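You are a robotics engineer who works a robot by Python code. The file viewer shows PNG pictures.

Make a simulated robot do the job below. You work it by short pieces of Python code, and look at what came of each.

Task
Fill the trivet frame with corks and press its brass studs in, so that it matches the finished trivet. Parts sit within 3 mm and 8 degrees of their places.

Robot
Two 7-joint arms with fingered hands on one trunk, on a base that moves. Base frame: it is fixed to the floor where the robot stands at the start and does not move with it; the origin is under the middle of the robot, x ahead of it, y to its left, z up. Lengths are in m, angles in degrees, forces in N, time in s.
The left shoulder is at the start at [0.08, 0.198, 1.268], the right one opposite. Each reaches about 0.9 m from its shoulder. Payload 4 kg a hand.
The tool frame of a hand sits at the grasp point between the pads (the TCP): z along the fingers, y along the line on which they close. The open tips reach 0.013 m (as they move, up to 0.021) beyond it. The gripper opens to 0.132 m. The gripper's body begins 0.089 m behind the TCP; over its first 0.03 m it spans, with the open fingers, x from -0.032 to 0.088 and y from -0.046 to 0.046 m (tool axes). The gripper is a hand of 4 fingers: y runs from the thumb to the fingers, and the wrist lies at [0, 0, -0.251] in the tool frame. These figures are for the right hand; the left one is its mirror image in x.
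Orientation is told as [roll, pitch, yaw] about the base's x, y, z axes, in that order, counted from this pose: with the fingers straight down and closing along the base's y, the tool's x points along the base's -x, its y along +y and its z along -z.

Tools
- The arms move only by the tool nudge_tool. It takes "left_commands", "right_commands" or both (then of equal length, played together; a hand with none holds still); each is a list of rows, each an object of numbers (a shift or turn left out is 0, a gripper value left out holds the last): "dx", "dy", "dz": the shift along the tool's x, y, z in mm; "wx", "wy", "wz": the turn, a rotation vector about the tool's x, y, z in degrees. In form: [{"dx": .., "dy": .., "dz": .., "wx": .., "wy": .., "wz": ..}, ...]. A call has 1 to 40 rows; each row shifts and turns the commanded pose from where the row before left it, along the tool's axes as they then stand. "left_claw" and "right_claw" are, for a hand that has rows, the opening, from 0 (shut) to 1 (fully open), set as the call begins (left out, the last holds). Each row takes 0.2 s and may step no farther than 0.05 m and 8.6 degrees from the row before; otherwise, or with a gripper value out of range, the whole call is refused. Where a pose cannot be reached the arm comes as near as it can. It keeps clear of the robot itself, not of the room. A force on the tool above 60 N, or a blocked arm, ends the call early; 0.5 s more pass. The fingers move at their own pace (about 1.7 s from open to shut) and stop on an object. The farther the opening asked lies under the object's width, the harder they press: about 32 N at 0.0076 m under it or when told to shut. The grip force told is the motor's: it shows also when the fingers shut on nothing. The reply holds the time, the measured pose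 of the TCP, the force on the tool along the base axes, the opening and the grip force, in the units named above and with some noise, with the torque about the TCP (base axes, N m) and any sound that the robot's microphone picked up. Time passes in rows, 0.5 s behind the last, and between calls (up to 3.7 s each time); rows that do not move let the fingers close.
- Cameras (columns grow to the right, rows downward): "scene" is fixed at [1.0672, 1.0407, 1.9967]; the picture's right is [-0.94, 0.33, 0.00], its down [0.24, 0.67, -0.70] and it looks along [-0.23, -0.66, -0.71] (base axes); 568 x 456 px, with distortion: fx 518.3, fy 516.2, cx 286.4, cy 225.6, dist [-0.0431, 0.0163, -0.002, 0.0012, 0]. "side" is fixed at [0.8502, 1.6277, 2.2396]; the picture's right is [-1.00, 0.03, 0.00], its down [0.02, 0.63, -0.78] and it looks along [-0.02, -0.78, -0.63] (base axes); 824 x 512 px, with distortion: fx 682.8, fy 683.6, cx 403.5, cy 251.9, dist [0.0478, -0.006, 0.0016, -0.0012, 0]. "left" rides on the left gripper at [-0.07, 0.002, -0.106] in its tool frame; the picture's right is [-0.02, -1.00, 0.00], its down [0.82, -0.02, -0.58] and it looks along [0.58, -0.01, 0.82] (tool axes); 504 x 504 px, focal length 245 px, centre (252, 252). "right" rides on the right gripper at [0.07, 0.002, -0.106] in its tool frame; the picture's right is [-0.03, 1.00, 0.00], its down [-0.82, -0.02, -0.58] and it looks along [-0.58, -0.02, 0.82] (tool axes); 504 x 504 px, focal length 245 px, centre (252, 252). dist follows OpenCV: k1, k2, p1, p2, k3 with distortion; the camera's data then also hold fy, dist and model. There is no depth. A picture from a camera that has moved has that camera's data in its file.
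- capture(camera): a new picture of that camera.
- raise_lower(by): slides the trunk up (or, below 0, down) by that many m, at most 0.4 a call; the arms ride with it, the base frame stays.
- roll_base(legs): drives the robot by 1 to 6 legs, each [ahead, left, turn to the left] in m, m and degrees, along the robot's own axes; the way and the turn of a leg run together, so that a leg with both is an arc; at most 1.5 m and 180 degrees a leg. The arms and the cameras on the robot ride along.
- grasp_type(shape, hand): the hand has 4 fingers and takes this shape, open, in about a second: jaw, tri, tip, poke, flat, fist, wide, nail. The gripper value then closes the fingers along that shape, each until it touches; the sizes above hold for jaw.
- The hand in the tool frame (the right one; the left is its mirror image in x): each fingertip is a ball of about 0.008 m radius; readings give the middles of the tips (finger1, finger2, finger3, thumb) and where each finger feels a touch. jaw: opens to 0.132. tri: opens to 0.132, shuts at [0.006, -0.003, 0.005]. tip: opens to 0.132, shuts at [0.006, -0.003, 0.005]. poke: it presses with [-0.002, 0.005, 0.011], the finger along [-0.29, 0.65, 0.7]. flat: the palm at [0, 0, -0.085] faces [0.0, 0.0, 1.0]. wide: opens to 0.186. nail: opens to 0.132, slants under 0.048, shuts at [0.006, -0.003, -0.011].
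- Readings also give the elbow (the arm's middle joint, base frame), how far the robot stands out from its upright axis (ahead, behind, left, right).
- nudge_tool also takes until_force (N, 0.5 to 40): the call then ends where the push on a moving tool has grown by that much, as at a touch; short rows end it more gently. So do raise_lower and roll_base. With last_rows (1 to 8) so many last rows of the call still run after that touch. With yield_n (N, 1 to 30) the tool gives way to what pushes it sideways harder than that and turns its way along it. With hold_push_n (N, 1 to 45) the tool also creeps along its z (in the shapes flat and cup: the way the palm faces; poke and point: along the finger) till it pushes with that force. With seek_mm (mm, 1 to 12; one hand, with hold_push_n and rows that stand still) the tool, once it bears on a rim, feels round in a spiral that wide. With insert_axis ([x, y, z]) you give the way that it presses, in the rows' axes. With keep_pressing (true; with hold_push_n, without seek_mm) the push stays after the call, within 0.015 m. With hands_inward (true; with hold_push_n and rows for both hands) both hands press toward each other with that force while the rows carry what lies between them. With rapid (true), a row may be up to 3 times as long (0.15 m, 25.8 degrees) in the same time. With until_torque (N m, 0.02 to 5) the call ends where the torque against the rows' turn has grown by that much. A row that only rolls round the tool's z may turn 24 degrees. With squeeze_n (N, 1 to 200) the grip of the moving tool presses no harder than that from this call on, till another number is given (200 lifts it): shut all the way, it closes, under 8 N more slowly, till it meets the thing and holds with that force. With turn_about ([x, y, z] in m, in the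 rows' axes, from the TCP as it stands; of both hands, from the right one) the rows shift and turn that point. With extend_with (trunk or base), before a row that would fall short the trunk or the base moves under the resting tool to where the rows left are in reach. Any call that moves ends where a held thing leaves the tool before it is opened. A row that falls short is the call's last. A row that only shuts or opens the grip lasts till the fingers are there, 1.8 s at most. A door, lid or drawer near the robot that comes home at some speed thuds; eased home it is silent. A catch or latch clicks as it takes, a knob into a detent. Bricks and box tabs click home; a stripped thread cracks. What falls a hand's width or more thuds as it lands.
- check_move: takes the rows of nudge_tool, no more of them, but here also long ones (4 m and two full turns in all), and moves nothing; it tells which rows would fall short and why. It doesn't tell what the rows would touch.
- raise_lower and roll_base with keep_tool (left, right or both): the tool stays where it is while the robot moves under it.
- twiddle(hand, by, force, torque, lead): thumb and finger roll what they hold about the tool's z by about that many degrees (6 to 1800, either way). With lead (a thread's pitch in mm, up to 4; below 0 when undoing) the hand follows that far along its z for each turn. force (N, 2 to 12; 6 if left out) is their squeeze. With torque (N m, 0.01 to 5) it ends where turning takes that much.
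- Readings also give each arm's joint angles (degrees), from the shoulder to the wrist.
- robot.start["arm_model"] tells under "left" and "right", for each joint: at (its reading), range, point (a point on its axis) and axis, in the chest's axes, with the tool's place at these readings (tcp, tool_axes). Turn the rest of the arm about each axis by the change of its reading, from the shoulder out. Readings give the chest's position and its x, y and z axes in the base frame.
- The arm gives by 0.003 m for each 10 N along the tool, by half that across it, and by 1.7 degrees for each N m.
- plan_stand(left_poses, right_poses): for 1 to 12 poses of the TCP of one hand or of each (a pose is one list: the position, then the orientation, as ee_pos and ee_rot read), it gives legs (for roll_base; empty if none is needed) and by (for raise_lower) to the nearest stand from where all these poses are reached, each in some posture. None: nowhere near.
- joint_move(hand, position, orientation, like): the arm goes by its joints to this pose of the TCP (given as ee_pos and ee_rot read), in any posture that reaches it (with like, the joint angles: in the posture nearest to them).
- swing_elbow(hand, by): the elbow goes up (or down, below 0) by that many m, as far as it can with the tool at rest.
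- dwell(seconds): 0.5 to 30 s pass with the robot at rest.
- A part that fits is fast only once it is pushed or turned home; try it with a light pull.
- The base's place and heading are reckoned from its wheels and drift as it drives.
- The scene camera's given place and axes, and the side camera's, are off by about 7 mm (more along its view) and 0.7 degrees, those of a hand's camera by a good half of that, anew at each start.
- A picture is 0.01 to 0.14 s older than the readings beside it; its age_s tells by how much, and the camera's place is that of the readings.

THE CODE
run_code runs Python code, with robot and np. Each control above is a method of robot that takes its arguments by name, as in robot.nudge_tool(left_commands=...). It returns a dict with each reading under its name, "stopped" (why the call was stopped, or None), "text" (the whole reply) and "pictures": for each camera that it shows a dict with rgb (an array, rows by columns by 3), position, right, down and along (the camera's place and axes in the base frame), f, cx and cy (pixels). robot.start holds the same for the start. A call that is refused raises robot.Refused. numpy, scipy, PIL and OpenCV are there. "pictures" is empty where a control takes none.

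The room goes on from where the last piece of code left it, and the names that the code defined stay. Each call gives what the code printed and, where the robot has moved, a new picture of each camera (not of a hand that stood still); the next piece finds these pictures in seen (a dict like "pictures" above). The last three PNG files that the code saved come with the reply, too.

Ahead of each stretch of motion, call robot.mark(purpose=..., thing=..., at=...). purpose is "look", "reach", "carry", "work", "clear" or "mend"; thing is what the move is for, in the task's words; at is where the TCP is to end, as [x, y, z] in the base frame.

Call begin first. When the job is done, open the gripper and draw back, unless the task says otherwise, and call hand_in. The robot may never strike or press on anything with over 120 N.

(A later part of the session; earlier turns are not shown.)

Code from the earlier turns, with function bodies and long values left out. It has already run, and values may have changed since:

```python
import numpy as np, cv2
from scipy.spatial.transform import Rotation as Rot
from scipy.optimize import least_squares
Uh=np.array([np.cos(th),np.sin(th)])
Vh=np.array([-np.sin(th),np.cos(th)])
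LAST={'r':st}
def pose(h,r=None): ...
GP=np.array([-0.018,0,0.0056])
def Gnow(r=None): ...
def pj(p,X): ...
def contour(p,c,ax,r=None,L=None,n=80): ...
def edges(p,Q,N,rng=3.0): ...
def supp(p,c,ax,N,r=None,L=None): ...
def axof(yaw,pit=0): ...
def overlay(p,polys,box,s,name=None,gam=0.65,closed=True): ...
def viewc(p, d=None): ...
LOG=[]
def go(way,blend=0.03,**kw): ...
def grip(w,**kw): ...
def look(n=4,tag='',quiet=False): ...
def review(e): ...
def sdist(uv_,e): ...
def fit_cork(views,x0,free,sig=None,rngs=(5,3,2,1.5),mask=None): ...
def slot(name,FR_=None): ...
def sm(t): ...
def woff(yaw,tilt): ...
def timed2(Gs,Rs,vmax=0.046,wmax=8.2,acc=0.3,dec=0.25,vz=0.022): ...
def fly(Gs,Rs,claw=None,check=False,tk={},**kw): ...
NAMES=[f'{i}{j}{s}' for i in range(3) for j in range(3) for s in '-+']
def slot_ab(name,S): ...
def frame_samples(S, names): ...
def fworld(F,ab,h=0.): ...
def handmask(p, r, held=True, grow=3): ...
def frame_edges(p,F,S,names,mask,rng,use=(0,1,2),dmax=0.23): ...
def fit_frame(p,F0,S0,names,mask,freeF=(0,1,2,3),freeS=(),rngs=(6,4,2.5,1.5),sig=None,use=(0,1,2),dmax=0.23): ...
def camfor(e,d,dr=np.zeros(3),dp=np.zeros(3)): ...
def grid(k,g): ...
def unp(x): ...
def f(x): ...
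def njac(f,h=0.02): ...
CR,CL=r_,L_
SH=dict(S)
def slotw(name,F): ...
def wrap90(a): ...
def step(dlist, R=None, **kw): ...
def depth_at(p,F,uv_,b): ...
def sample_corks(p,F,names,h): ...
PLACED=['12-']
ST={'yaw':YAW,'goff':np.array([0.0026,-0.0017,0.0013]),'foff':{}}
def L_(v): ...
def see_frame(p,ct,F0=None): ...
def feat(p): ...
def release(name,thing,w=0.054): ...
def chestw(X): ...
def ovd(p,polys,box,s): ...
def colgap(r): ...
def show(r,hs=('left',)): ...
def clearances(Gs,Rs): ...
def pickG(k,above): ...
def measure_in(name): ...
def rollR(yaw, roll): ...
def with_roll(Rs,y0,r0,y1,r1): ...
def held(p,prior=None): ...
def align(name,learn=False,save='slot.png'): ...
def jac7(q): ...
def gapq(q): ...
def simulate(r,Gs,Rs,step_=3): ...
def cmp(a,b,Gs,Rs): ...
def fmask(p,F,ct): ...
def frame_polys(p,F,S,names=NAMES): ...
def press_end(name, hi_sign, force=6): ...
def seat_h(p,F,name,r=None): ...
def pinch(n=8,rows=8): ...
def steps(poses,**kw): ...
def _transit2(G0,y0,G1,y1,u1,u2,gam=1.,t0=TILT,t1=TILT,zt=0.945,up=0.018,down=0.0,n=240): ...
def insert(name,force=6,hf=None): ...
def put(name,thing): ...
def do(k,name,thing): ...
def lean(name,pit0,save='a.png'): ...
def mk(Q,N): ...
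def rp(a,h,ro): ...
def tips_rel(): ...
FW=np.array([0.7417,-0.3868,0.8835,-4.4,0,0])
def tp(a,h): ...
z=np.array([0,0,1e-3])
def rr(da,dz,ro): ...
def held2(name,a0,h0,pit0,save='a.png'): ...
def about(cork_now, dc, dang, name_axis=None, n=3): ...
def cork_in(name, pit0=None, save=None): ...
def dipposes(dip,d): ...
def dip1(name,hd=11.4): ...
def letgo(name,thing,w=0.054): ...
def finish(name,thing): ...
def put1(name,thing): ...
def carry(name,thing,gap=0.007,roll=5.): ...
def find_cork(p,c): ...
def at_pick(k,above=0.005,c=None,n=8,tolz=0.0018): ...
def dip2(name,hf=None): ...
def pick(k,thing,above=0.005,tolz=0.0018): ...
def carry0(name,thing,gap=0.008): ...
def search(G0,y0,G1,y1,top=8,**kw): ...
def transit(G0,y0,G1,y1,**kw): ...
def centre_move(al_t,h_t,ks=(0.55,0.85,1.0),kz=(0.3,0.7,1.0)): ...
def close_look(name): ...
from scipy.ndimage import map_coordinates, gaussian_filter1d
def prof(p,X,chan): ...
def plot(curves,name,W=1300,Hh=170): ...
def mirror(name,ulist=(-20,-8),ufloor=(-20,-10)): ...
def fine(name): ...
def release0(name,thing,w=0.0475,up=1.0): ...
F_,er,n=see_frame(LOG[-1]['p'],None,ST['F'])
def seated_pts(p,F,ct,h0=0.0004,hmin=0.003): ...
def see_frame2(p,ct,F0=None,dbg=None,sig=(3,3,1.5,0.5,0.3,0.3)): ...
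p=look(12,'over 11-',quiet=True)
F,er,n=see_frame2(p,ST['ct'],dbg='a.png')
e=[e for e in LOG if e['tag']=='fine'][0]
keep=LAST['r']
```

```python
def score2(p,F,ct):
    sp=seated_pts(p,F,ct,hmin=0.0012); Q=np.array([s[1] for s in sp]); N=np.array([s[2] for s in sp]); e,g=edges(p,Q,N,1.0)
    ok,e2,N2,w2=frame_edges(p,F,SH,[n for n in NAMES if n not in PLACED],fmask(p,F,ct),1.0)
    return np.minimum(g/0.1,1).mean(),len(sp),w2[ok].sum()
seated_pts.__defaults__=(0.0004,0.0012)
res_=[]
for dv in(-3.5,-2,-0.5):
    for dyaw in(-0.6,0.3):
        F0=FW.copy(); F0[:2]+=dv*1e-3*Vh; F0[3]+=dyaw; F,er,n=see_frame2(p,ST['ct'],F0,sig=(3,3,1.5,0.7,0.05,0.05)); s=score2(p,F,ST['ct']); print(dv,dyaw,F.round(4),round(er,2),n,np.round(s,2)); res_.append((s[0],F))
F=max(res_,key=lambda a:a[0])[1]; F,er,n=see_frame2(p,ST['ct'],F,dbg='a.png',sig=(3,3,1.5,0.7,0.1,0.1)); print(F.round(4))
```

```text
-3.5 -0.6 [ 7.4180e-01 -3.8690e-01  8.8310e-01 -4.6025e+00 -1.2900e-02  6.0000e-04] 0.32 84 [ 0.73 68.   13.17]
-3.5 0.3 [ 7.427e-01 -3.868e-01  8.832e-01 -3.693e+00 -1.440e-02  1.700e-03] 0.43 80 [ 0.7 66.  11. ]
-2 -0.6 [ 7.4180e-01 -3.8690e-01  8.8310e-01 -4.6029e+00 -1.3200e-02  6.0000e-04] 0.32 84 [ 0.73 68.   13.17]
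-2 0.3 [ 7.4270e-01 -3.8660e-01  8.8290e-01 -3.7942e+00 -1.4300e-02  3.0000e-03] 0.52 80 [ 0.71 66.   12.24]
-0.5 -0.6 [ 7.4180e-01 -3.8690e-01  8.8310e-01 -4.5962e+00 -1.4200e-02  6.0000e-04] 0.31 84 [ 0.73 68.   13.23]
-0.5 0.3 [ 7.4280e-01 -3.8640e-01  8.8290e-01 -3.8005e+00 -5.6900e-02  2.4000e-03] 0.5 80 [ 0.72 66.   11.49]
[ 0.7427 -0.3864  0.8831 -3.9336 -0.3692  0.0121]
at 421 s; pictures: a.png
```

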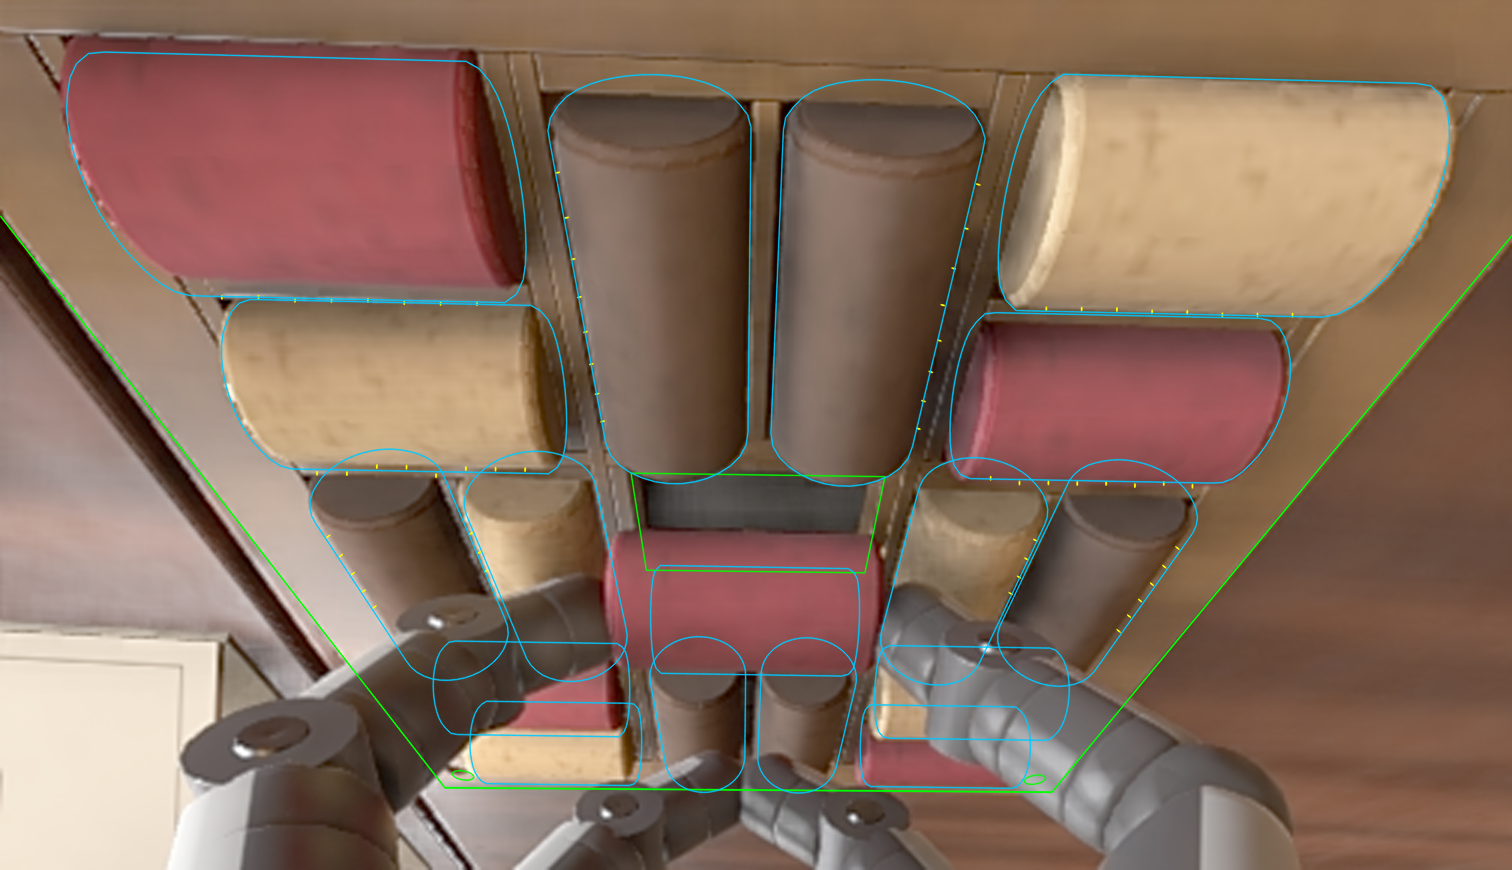

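```python
res_=[]
for du in(-1.5,0.5):
  for dv in(-3.5,-2):
    for dyaw in(-1.6,-1.0,-0.4):
        F0=FW.copy(); F0[:2]+=dv*1e-3*Vh+du*1e-3*Uh; F0[3]+=dyaw; F,er,n=see_frame2(p,ST['ct'],F0,sig=(3,3,1.5,0.7,0.05,0.05)); s=score2(p,F,ST['ct']); print(du,dv,dyaw,F[:4].round(4).tolist(),round(er,2),n,np.round(s,2)); res_.append((s[0]-0.3*er,F))
F=max(res_,key=lambda a:a[0])[1]; F,er,n=see_frame2(p,ST['ct'],F,dbg='a.png',sig=(3,3,1.5,0.7,0.1,0.1)); print(F.round(4))
```

```text
-1.5 -3.5 -1.6 [0.7417, -0.387, 0.8831, -4.6653] 0.31 84 [ 0.72 68.   12.92]
-1.5 -3.5 -1.0 [0.7417, -0.387, 0.8831, -4.654] 0.31 84 [ 0.73 68.   12.92]
-1.5 -3.5 -0.4 [0.7417, -0.387, 0.8831, -4.6468] 0.28 84 [ 0.73 68.   12.95]
-1.5 -2 -1.6 [0.7412, -0.3873, 0.8832, -5.0109] 0.18 83 [ 0.66 68.   13.99]
-1.5 -2 -1.0 [0.7417, -0.387, 0.8831, -4.6482] 0.28 84 [ 0.73 68.   12.93]
-1.5 -2 -0.4 [0.7418, -0.3869, 0.8831, -4.6013] 0.3 84 [ 0.73 68.   13.2 ]
0.5 -3.5 -1.6 [0.7418, -0.3869, 0.8831, -4.6023] 0.32 84 [ 0.73 68.   13.18]
0.5 -3.5 -1.0 [0.7419, -0.3868, 0.8831, -4.5019] 0.29 82 [ 0.74 68.   11.69]
0.5 -3.5 -0.4 [0.742, -0.3868, 0.883, -4.4557] 0.3 82 [ 0.74 68.   11.56]
0.5 -2 -1.6 [0.7425, -0.3877, 0.8834, -5.3844] 0.38 82 [ 0.69 67.   11.06]
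0.5 -2 -1.0 [0.7418, -0.3869, 0.8831, -4.602] 0.34 84 [ 0.73 68.   13.2 ]
0.5 -2 -0.4 [0.7423, -0.3867, 0.8829, -4.2236] 0.4 82 [ 0.72 67.   12.55]
[ 0.7427 -0.3863  0.8832 -3.9019 -0.4264  0.0106]
at 421 s; pictures: a.png
```

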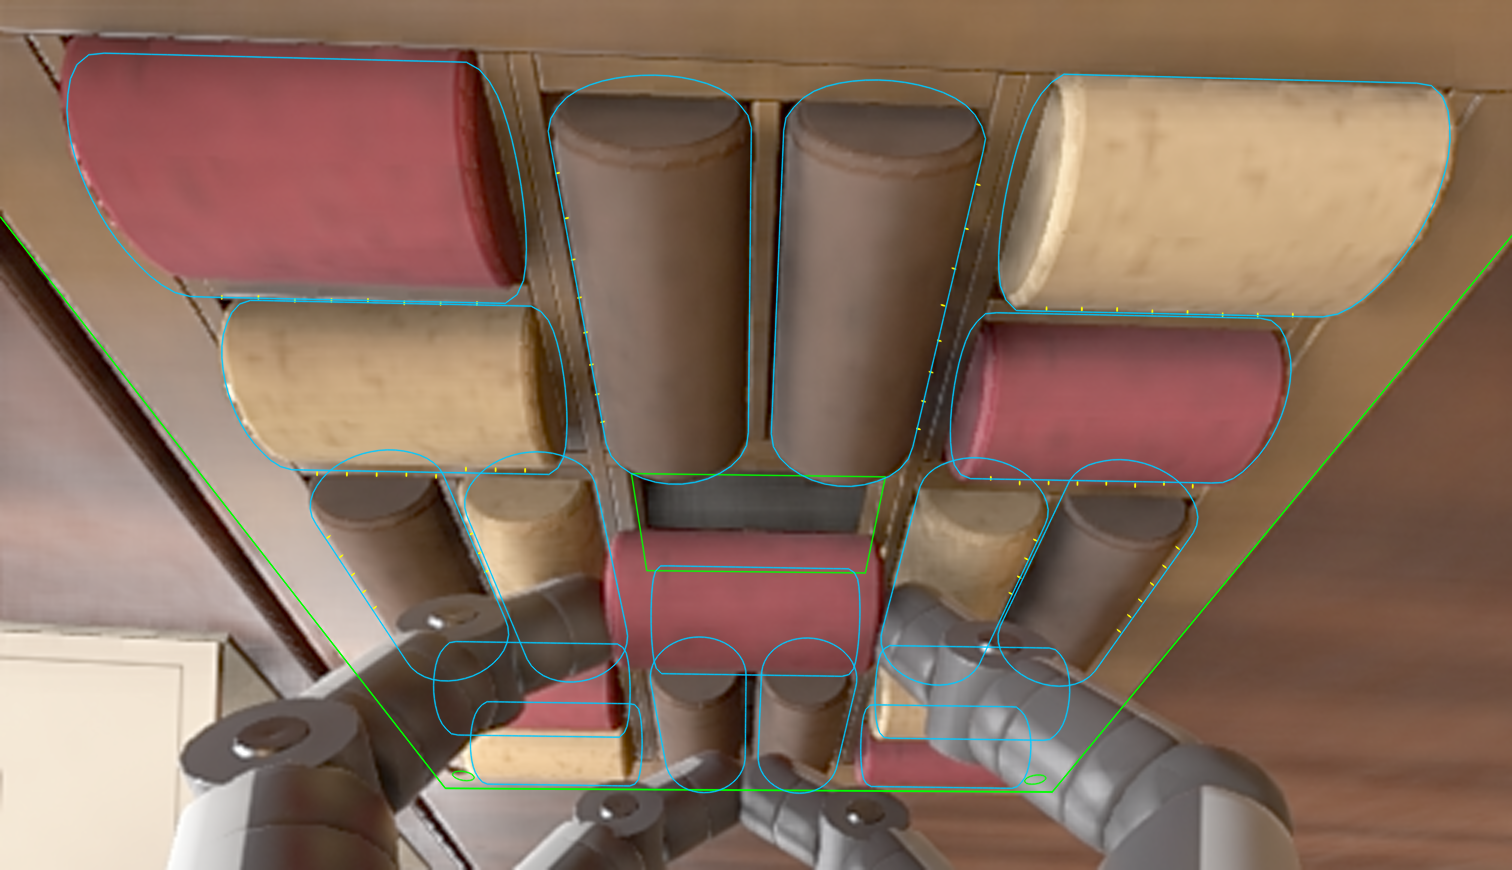

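```python
def see_frame2(p,ct,F0=None,dbg=None,sig=(3,3,1.5,0.7,0.2,0.2),rngs=(2.5,1.5,1.5)):
    F=(FW if F0 is None else F0).copy(); Fi=F.copy(); Fi[4:]=0; names=[n for n in NAMES if n not in PLACED]; sc=np.array([1e-3]*3+[1]*3)
    for rng in rngs:
        sp=seated_pts(p,F,ct); Xl=np.array([s[0] for s in sp]); Q=np.array([s[1] for s in sp]); N=np.array([s[2] for s in sp]); e,g=edges(p,Q,N,rng); w=np.minimum(g/0.06,1)*0.7
        ok,e2,N2,w2=frame_edges(p,F,SH,names,fmask(p,F,ct),rng); ab=frame_samples(SH,names)[0]
        def f(d):
            F2=F+d*sc; Rf=Rot.from_euler('xyz',[F2[4],F2[5],F2[3]],degrees=True).as_matrix()
            return np.r_[w*((pj(p,Xl@Rf.T+F2[:3])-e)*N).sum(1),(w2*((pj(p,fworld(F2,ab))-e2)*N2).sum(1))[ok],(F2-Fi)/sc/np.array(sig)]
        s=least_squares(f,np.zeros(6),loss='cauchy',f_scale=0.4,max_nfev=20); F=F+s.x*sc
    if dbg:
        polys=frame_polys(p,F,SH,names)+[(np.array([q-0.6*n,q+0.6*n]),(255,255,0)) for q,n in zip(e,N)]
        for nm in PLACED:
            a,b,ha,hb=slot_ab(nm,SH); c=fworld(F,[(a,b)],0.0004)[0]
            if (c-p['position'])@p['along']>0.04: polys.append((contour(p,c,axof(F[3]+(90 if hb>ha else 0)))[0],(0,200,255)))
        overlay(p,polys,(0,0,504,290),3,dbg,gam=0.55)
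    return F,np.median(np.abs(s.fun)),len(sp)+ok.sum()
F,er,n=see_frame2(p,ST['ct'],np.array([0.7412,-0.3873,0.8832,-5.05,0,0]),dbg='a.png'); print(F.round(4),er,n)
x_,ec,ct=held(p,ST['ct']); d=x_[:3]-slotw('11-',F); print('cork-slot',(d*1e3).round(1),'along',ST['low']@d*1e3,'dyaw',wrap90(F[3]-x_[3]),ct*1e3)
```

```text
[ 0.7416 -0.3869  0.8831 -4.6568 -0.0674  0.0048] 0.23670847342699464 84
cork-slot [-1.9 -1.8 21.7] along -1.9270948489262618 dyaw -0.9366450692774606 [-1.7388592   0.31321549  5.45331134]
at 421 s; pictures: a.png
```

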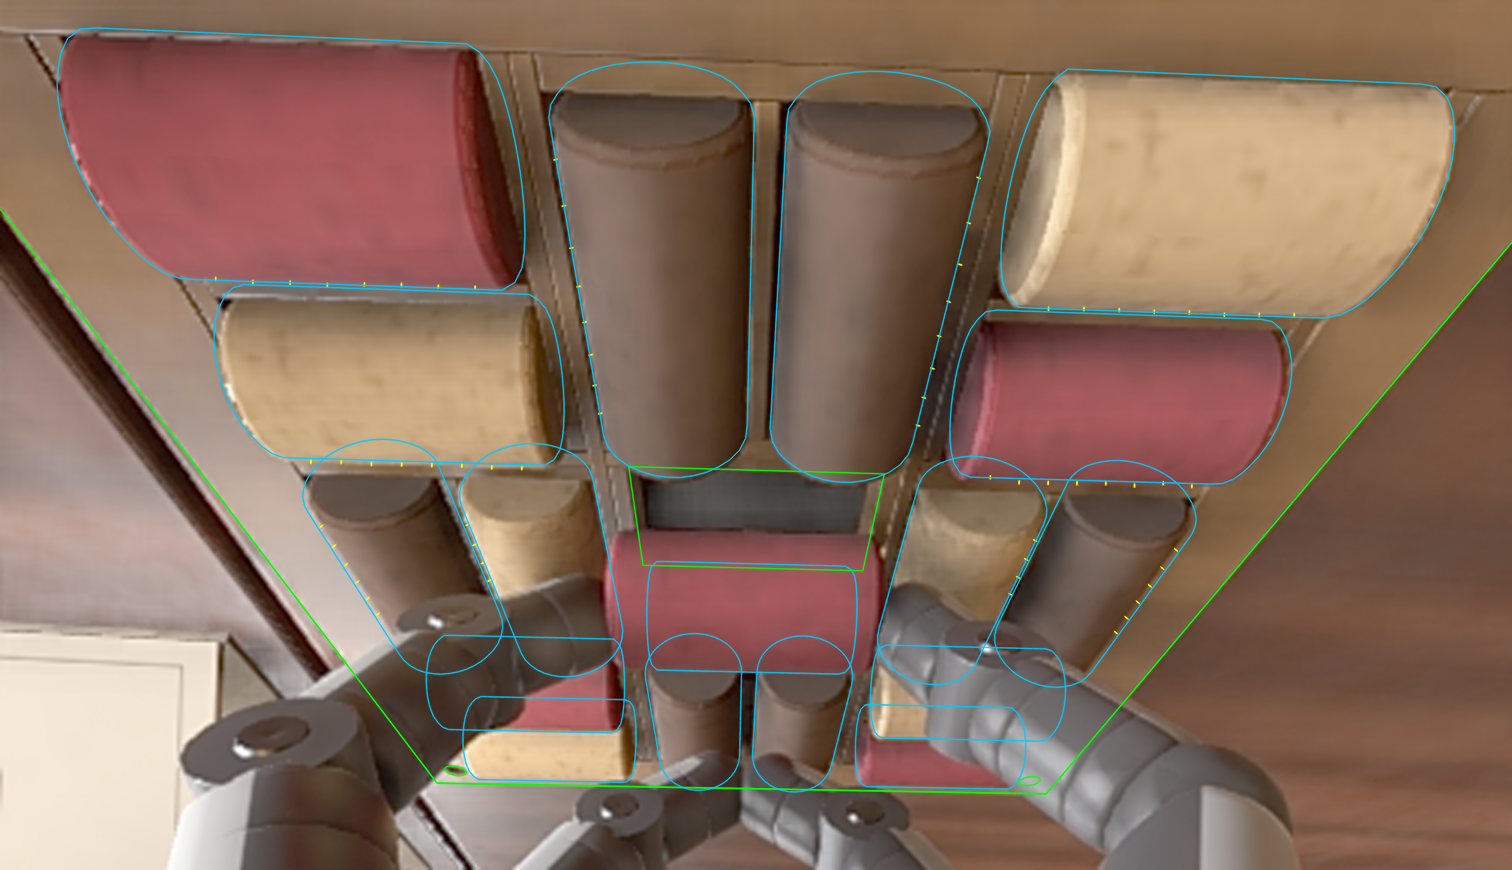

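```python
see_frame_old=see_frame
def see_frame(p,ct,F0=None): return see_frame2(p,ct,F0)
def fine(name,save=None):
    p=look(16,'fine',quiet=True); F=ST['F']; x=ST['xc']; f=p['f32']; gray=f.mean(2); t=np.arange(17,33,0.05); a,b,ha,hb=slot_ab(name,SH)
    def edge(y,lo,hi,sg_):
        g=sg_*np.gradient(gaussian_filter1d(y,2)); m=(t>=lo)&(t<=hi); i=np.where(m)[0][g[m].argmax()]; j=slice(i-6,i+7); w=np.maximum(g[j]-0.4*g[i],0); return (w*t[j]).sum()/w.sum()
    Qc=contour(p,x[:3],axof(x[3],x[6]))[0]; fl=[]
    for s in(-1,1):
        rows_=[]
        for u in np.arange(-0.012,0.02,0.0005)+a:
            X=fworld(F,np.c_[np.full(len(t),u),s*t*1e-3],-0.011); q=pj(p,fworld(F,[(u,s*0.0227)],-0.011)[0]); near=pj(p,fworld(F,[(a-ha,s*0.020)])[0])
            ytop=Qc[np.abs(Qc[:,0]-q[0])<4][:,1].min()
            if near[1]+2.2<q[1]<ytop-1.8: rows_.append(prof(p,X,gray))
        fl.append(np.mean(rows_,0)); nrow=len(rows_)
    ax=axof(x[3],x[6]); c=x[:3]; w=p['position']-c; w-=ax*(w@ax); w/=np.linalg.norm(w); n=np.cross(ax,w); q=pj(p,np.array([c,c+0.01*n])); sgn=-np.sign(q[1,1]-q[0,1])
    ck_=[prof(p,np.array([c+s*t[:,None]*1e-3*ax+0.0115*(np.cos(a_)*w+sgn*np.sin(a_)*n) for a_ in np.radians(np.linspace(-25,10,7))]),gray).mean(0) for s in(-1,1)]
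    s0,s1=edge(fl[0],21.3,24.0,1),edge(fl[1],21.3,24.0,1); c0,c1=edge(ck_[0],21.5,23,-1),edge(ck_[1],21.8,23.3,1)
    al=ST['e1']@(c-slotw(name,F))*1e3+(c1-c0)/2-(s1-s0)/2
    if save: plot([(t,fl,'floor: red -v, blue +v'),(t,ck_,'cork')],save)
    print('slot ends %.2f %.2f (%d rows) cork ends %.2f %.2f -> along %.2f'%(s0,s1,nrow,c0,c1,al)); return al
ST['F']=F; ST['ct']=ct; close_look('11-'); al=fine('11-','a.png')
```

```text
dip: along -2.0 across 1.7 h 21.7 pitch -0.7 dyaw 0.1 | corners (-24.2,10.0) (19.9,9.4) | fits 0.18 0.21 84
G height 27.4 [-0.0179, 0.0261, 0.0053] [-0.019, -0.0282, 0.0048] [[-0.0186, 0.022, 0.0055], None, None, [-0.0192, -0.0234, 0.0047]] [-1.7  0.4  5.5]
slot ends 22.96 22.51 (26 rows) cork ends 21.97 22.61 -> along -1.47
at 421 s; pictures: dip.png, a.png
```

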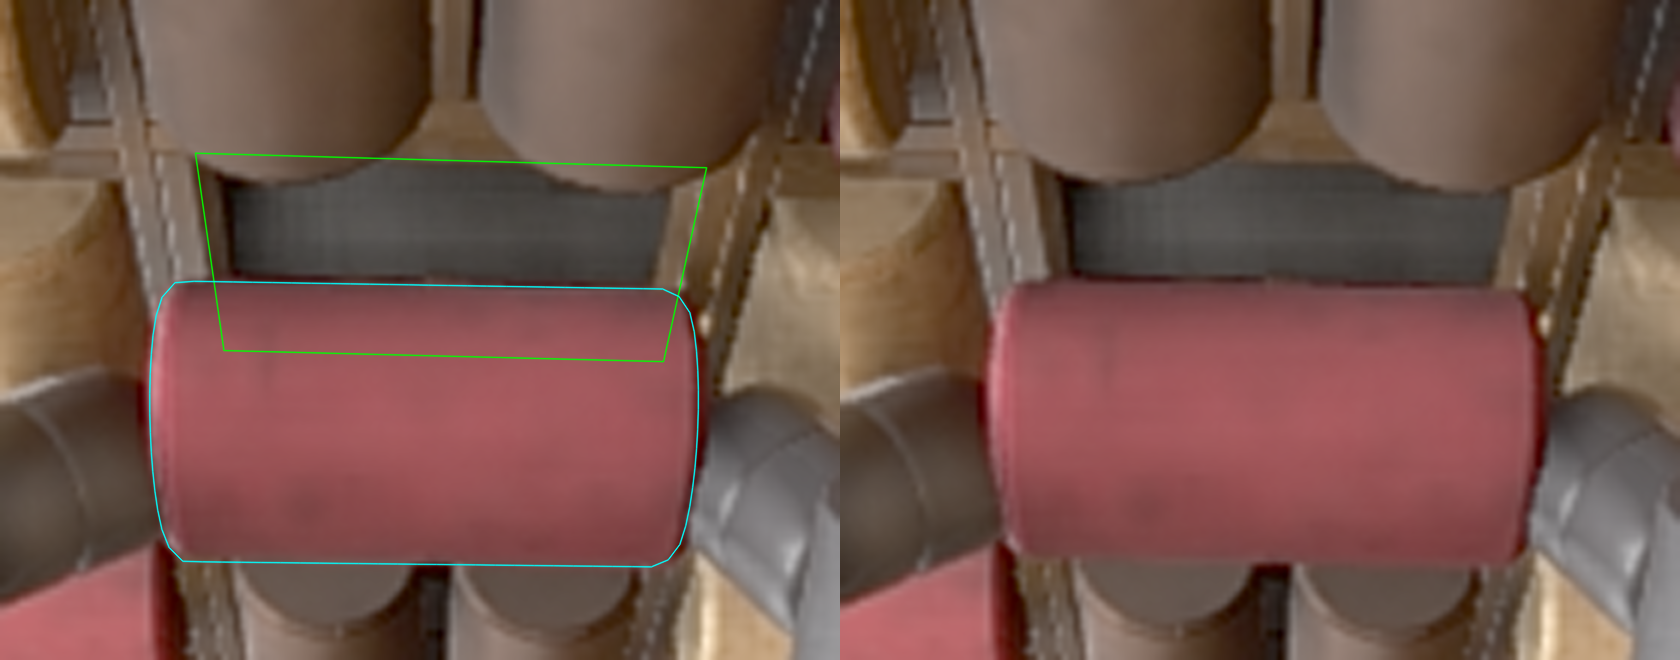

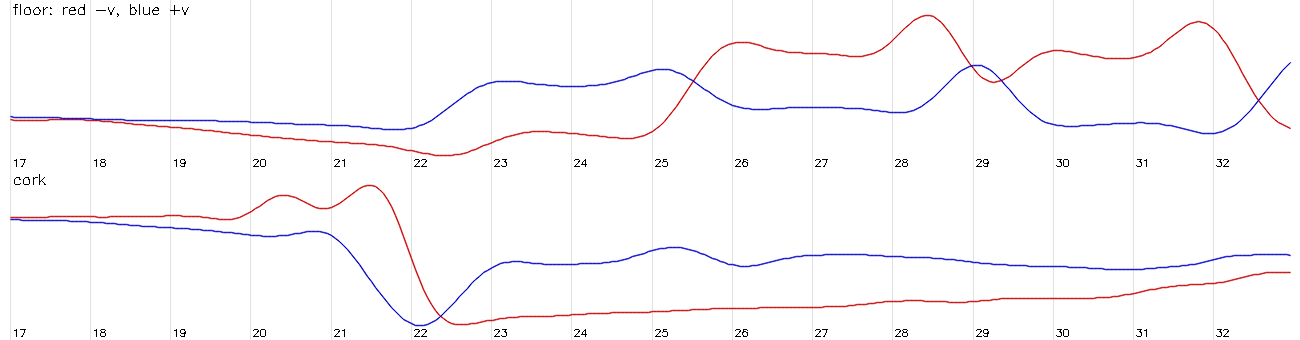

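```python
centre_move(-0.55,13.2); close_look('11-'); al=fine('11-','a.png')
```

```text
t 422.3 left [0.7403, -0.3862, 0.914] [-0.2, 25.4, 175.2] F [-0.5, 0.6, 0.0] w 0.0249 g 8.0 q [-28.5, 13.4, 58.7, 27.0, 10.9, -106.6, 7.4]
dip: along -0.2 across 0.4 h 11.7 pitch 0.2 dyaw 0.5 | corners (-22.2,-0.4) (21.9,-0.2) | fits 0.19 0.27 82
G height 17.8 [-0.0179, 0.0261, 0.0053] [-0.019, -0.0282, 0.0048] [[-0.0187, 0.0221, 0.0045], None, None, [-0.0194, -0.0223, 0.0054]] [-1.7  0.4  5.9]
slot ends 22.99 22.54 (8 rows) cork ends 21.97 22.80 -> along 0.49
at 422 s; pictures: scene, left, side, dip.png, a.png
```

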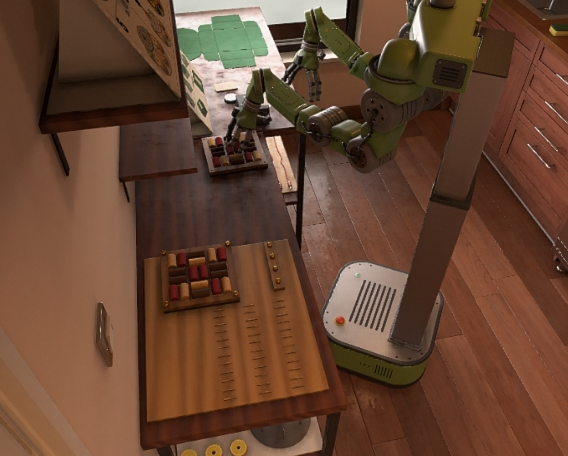

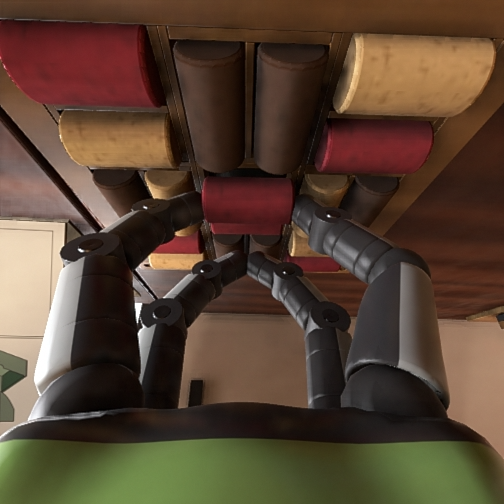

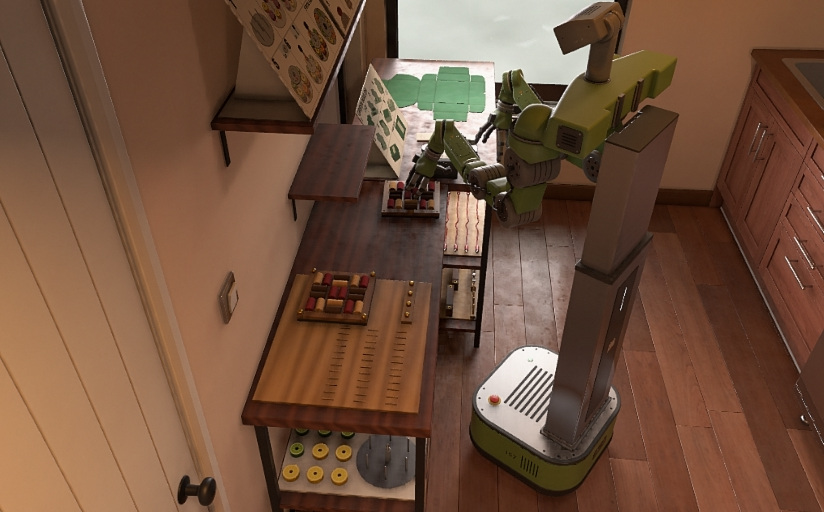

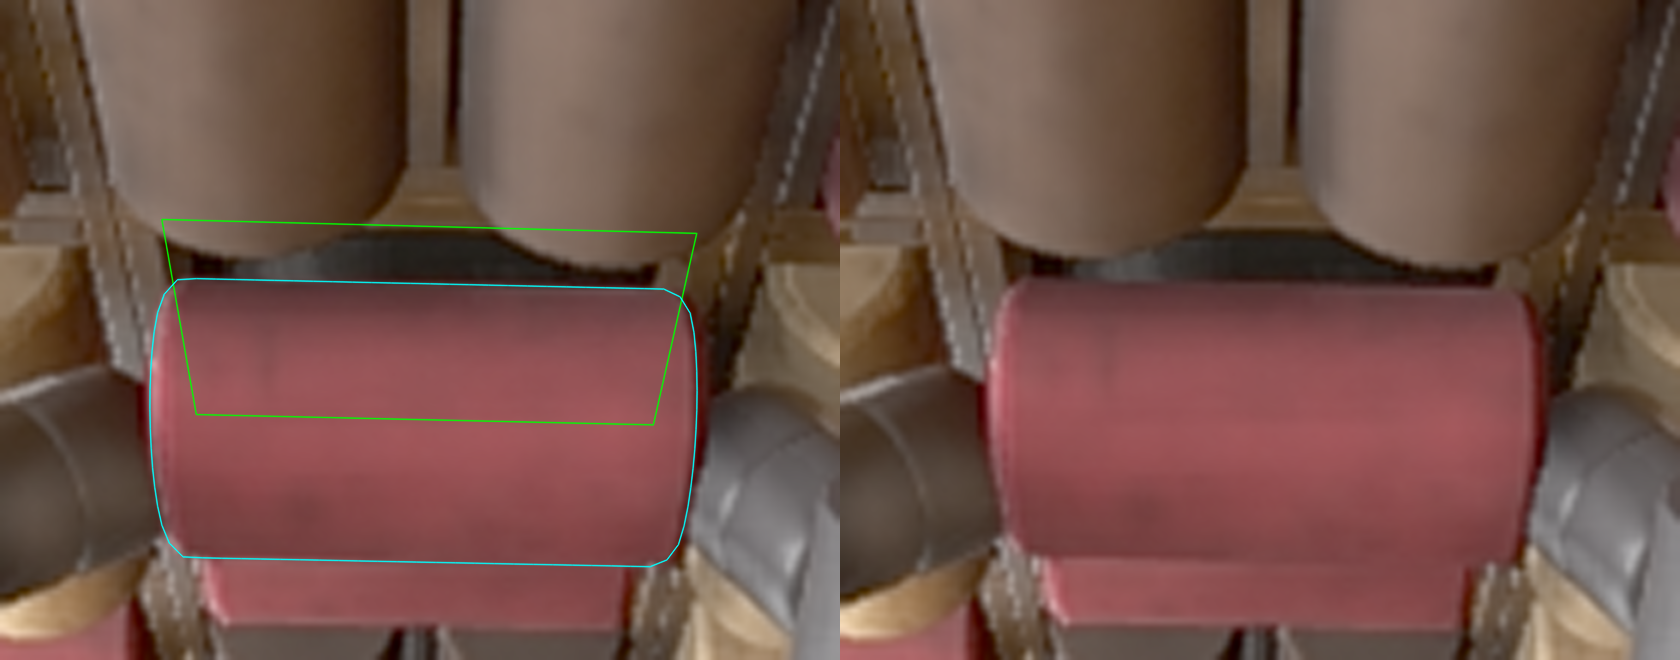

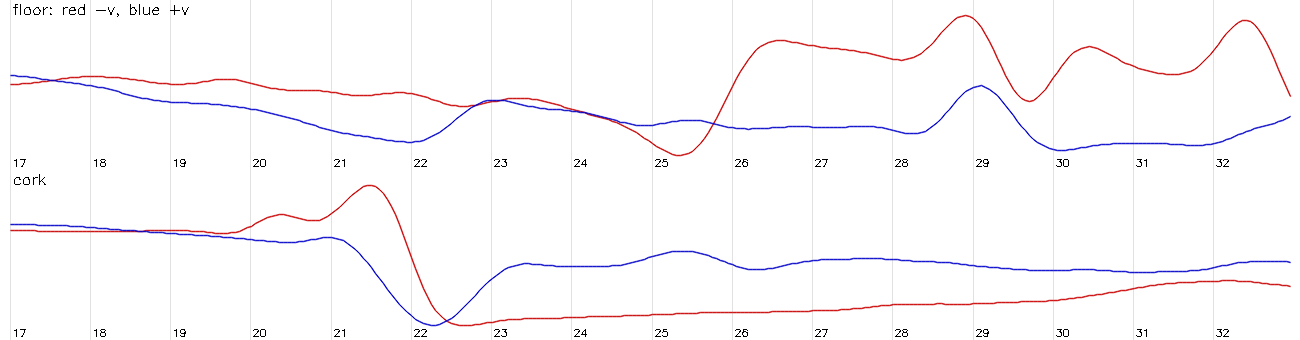

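```python
L=ST['low']*1e-3
r=step([-0.45*L-0.2*z,-0.15*L-0.6*z,-0.6*z,-0.5*z],until_force=2.5); close_look('11-'); print(r['left_ft_force'])
```

```text
t 423.4 left [0.7407, -0.3848, 0.9126] [-0.2, 25.3, 175.2] F [-0.2, 0.0, 0.4] w 0.0249 g 8.5 q [-28.4, 13.5, 58.4, 27.0, 10.8, -106.3, 7.2]
dip: along -0.1 across 0.0 h 10.4 pitch 0.5 dyaw 0.4 | corners (-22.0,-1.8) (22.1,-1.4) | fits 0.17 0.30 81
G height 16.5 [-0.0179, 0.0261, 0.0053] [-0.019, -0.0282, 0.0048] [[-0.0175, 0.0219, 0.0045], None, None, [-0.0193, -0.0224, 0.0042]] [-1.7  0.4  5.9]
[-0.2, 0.0, 0.4]
at 423 s; pictures: scene, side, dip.png
```

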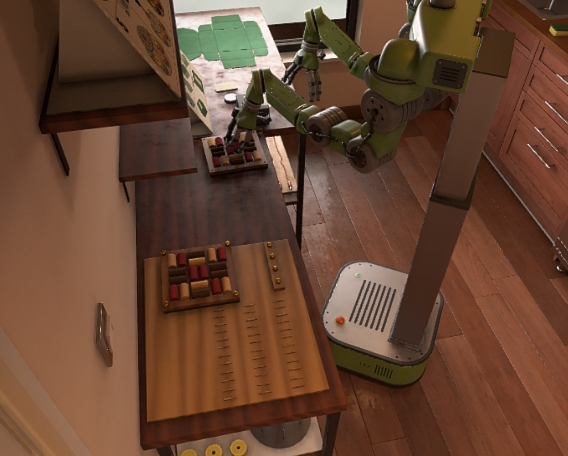

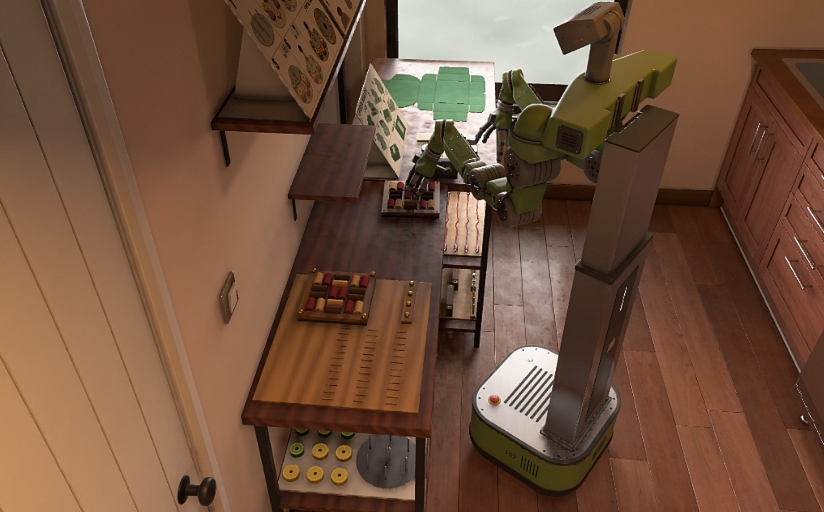

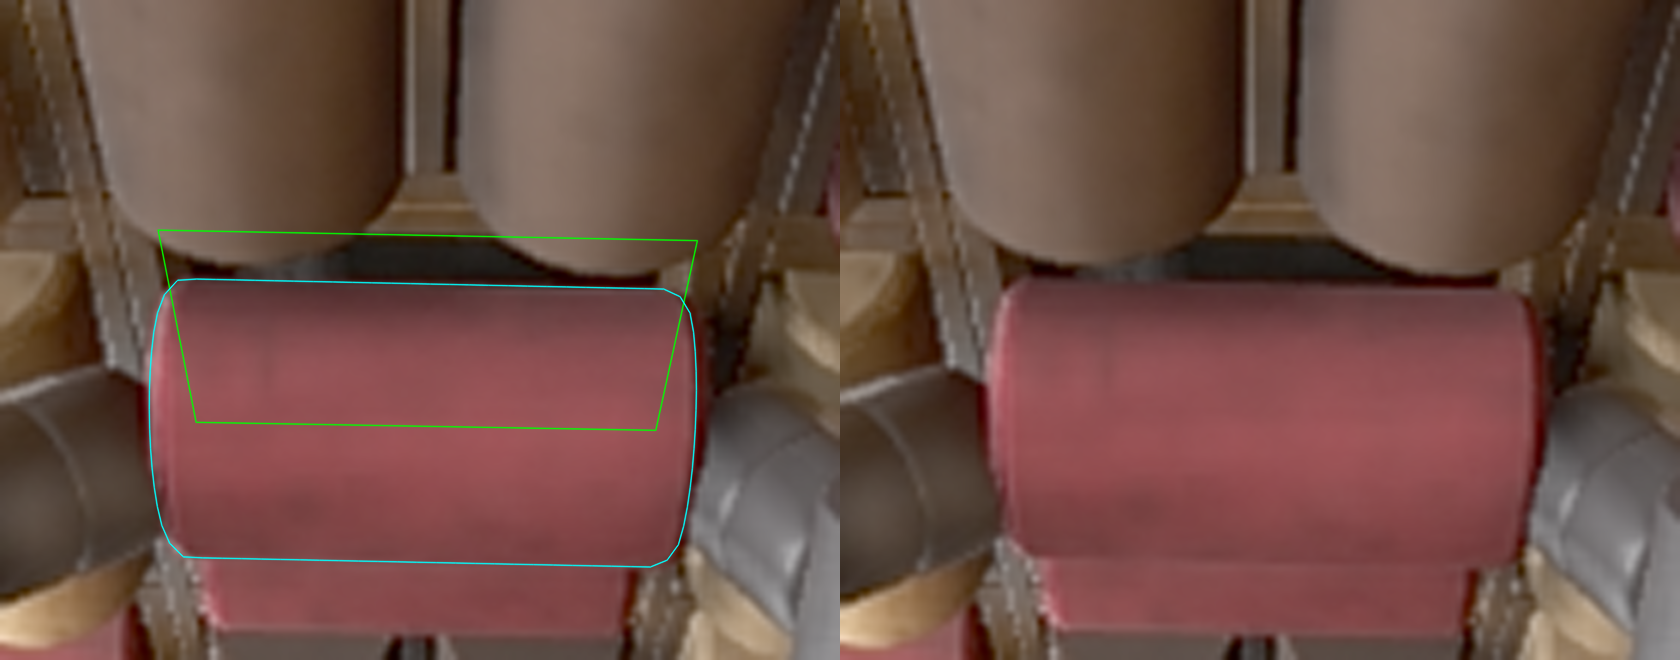

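```python
r=step([-0.3*L-0.5*z,-0.1*L-0.5*z],until_force=2.5); close_look('11-'); print(r['left_ft_force'])
```

```text
t 424.3 left [0.7404, -0.3859, 0.9119] [-0.2, 25.3, 175.2] F [0.1, -1.1, 0.2] w 0.0248 g 8.2 q [-28.4, 13.6, 58.3, 26.9, 10.8, -106.2, 7.2]
dip: along -0.9 across 0.5 h 9.6 pitch 0.3 dyaw -0.1 | corners (-22.9,-2.5) (21.2,-2.3) | fits 0.17 0.27 79
G height 15.7 [-0.0179, 0.0261, 0.0053] [-0.019, -0.0282, 0.0048] [[-0.018, 0.0228, 0.0053], None, None, [-0.0186, -0.0228, 0.0058]] [-1.8  0.5  5.9]
[0.1, -1.1, 0.2]
at 424 s; pictures: scene, side, dip.png
```

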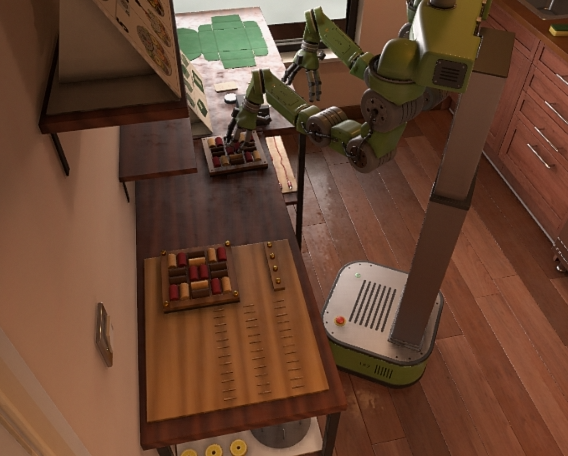

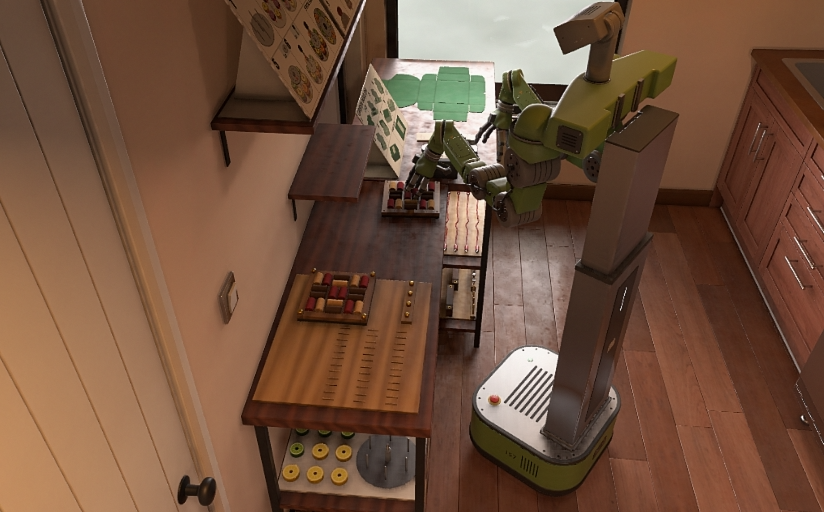

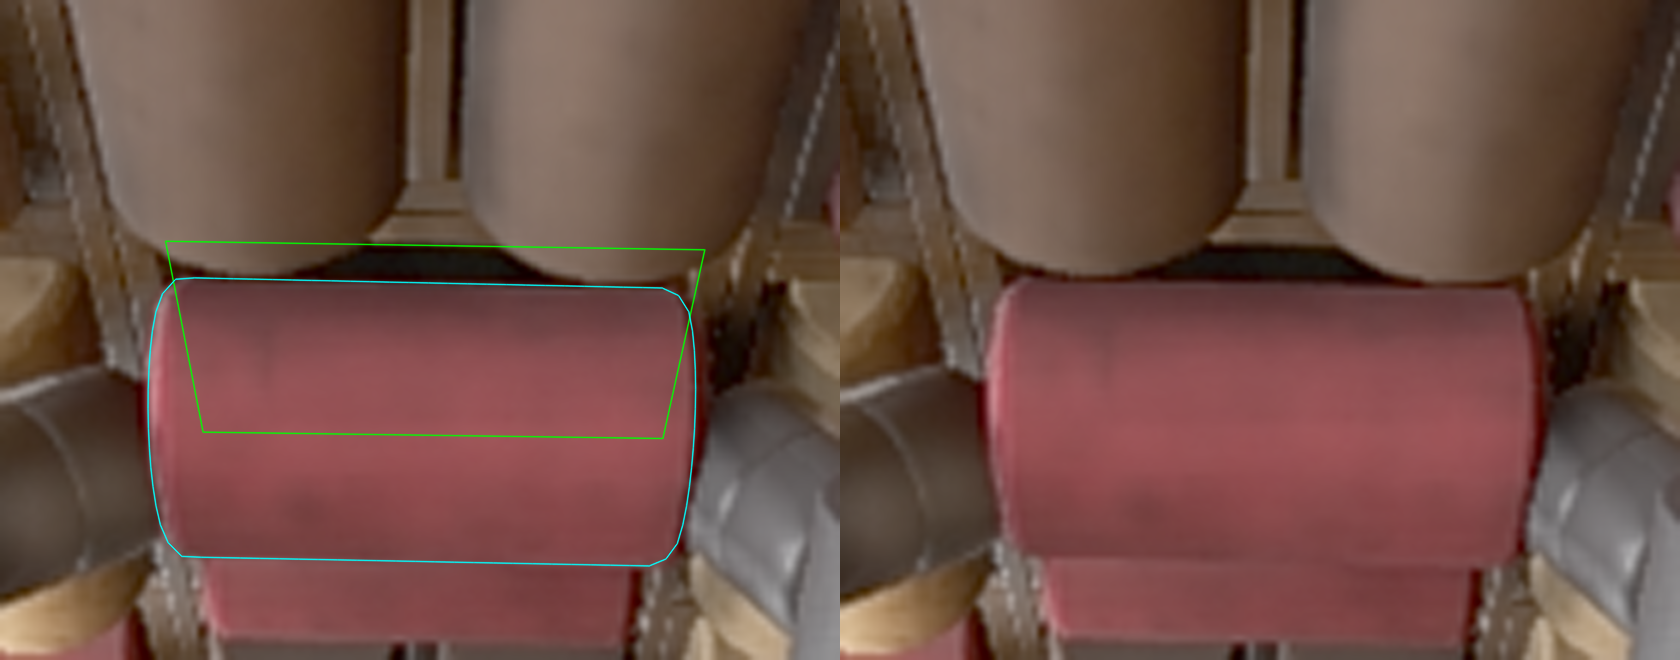

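```python
robot.mark(purpose='clear',thing='red cork',at=L_(pose('left')[0]+2.5*z))
r=step([0.15*z,0.2*z,0.3*z,0.5*z,0.6*z,0.8*z],left_claw=0.0470/0.132); print(r['left_fingertips'],r.get('left_touch'))
p=look(8,'rel 11-',quiet=True); PLACED.append('11-'); F,er,n=see_frame2(p,None,ST['F'],dbg='a.png'); print(F.round(4),er,n)
xc,h,ec=seat_h(p,F,'11-'); print('seat height mm',round(h,1),'pitch',round(xc[6],1),'fit',round(ec,2))
```

```text
t 426.8 left [0.7392, -0.3916, 0.9185] [0.4, 25.3, 175.8] F [-0.8, -11.4, 7.2] w 0.0563 g 0.0 q [-28.5, 14.5, 58.4, 26.6, 11.3, -106.6, 7.7]
[[-0.0181, 0.0317, 0.0042], [0.0179, 0.032, 0.0043], [0.0177, -0.031, 0.0049], [-0.0175, -0.0387, 0.0052]] [None, None, None, [-0.023, -0.0424, 0.0148]]
[ 0.7426 -0.3856  0.8818 -4.2354 -0.1094  1.2247] 0.22699156366536336 88
seat height mm 0.2 pitch 0.4 fit 0.17
at 427 s; pictures: scene, left, side, a.png
```

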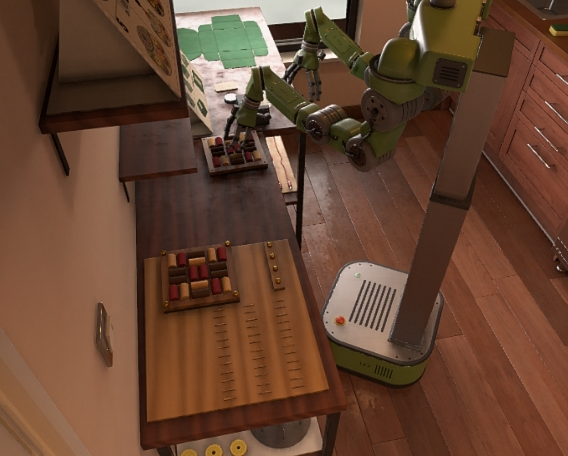

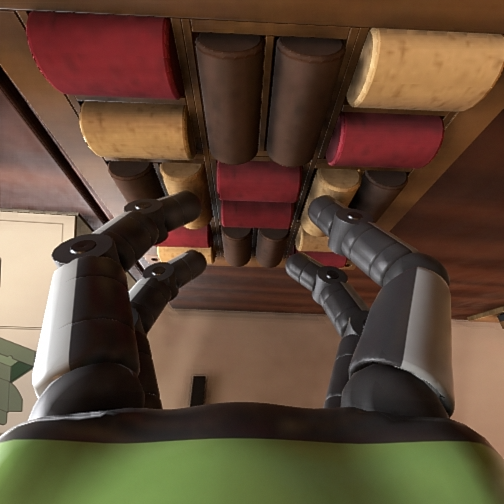

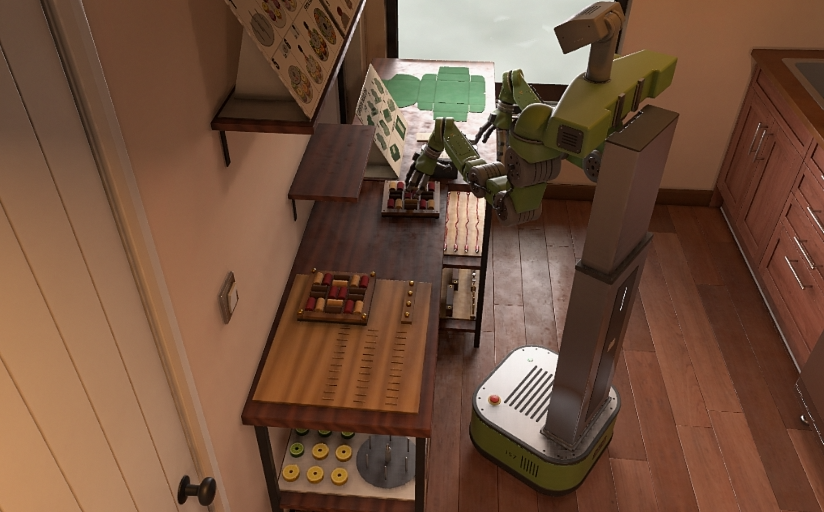

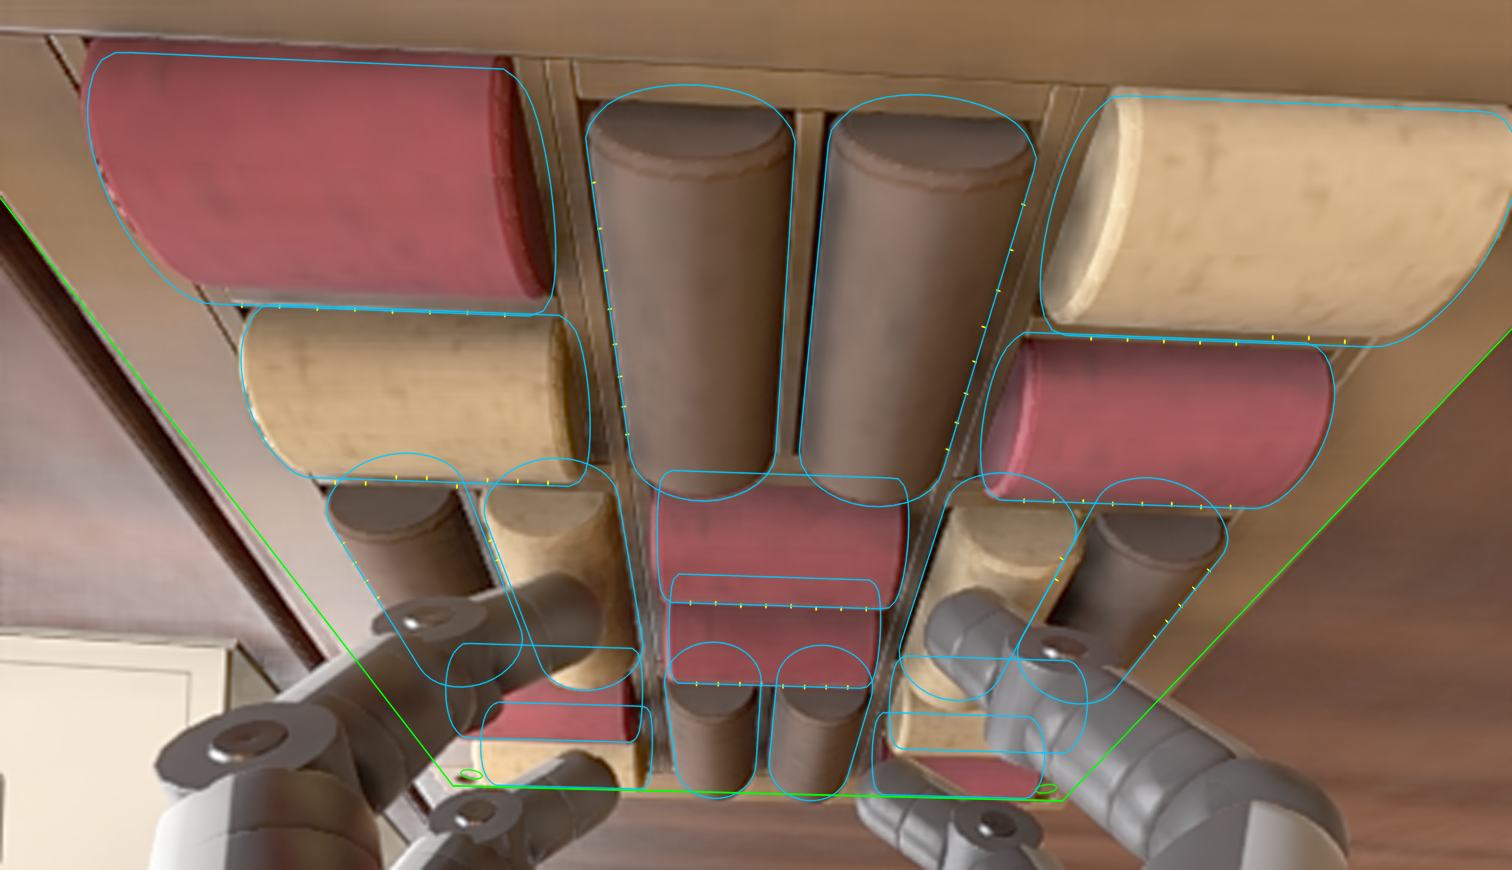

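```python
robot.mark(purpose='clear',thing='red cork',at=L_(pose('left')[0]+12*z))
r=step([-1.5*L+3.5*z,-1.5*L+4.5*z,-1.0*L+5*z,4*z]); print(r['left_fingertips'],r.get('left_touch'))
p=look(8,'after 11-',quiet=True); F,er,n=see_frame2(p,None,np.array([0.7416,-0.3865,0.8831,-4.7,0,0]),dbg='a.png',rngs=(3,2,1.5)); print(F.round(4),er,n)
```

```text
t 428.5 left [0.7399, -0.3885, 0.9308] [-0.2, 25.4, 175.2] F [0.1, -0.1, -0.1] w 0.054 g 0.0 q [-28.6, 14.8, 59.5, 26.2, 11.9, -108.5, 7.8]
[[-0.0173, 0.0309, 0.0051], [0.0179, 0.032, 0.0043], [0.0177, -0.031, 0.0049], [-0.0184, -0.0385, 0.0044]] None
[ 0.7414 -0.3848  0.8838 -4.2993 -0.0536  0.0392] 0.3371117332325612 99
at 429 s; pictures: scene, left, side, a.png
```

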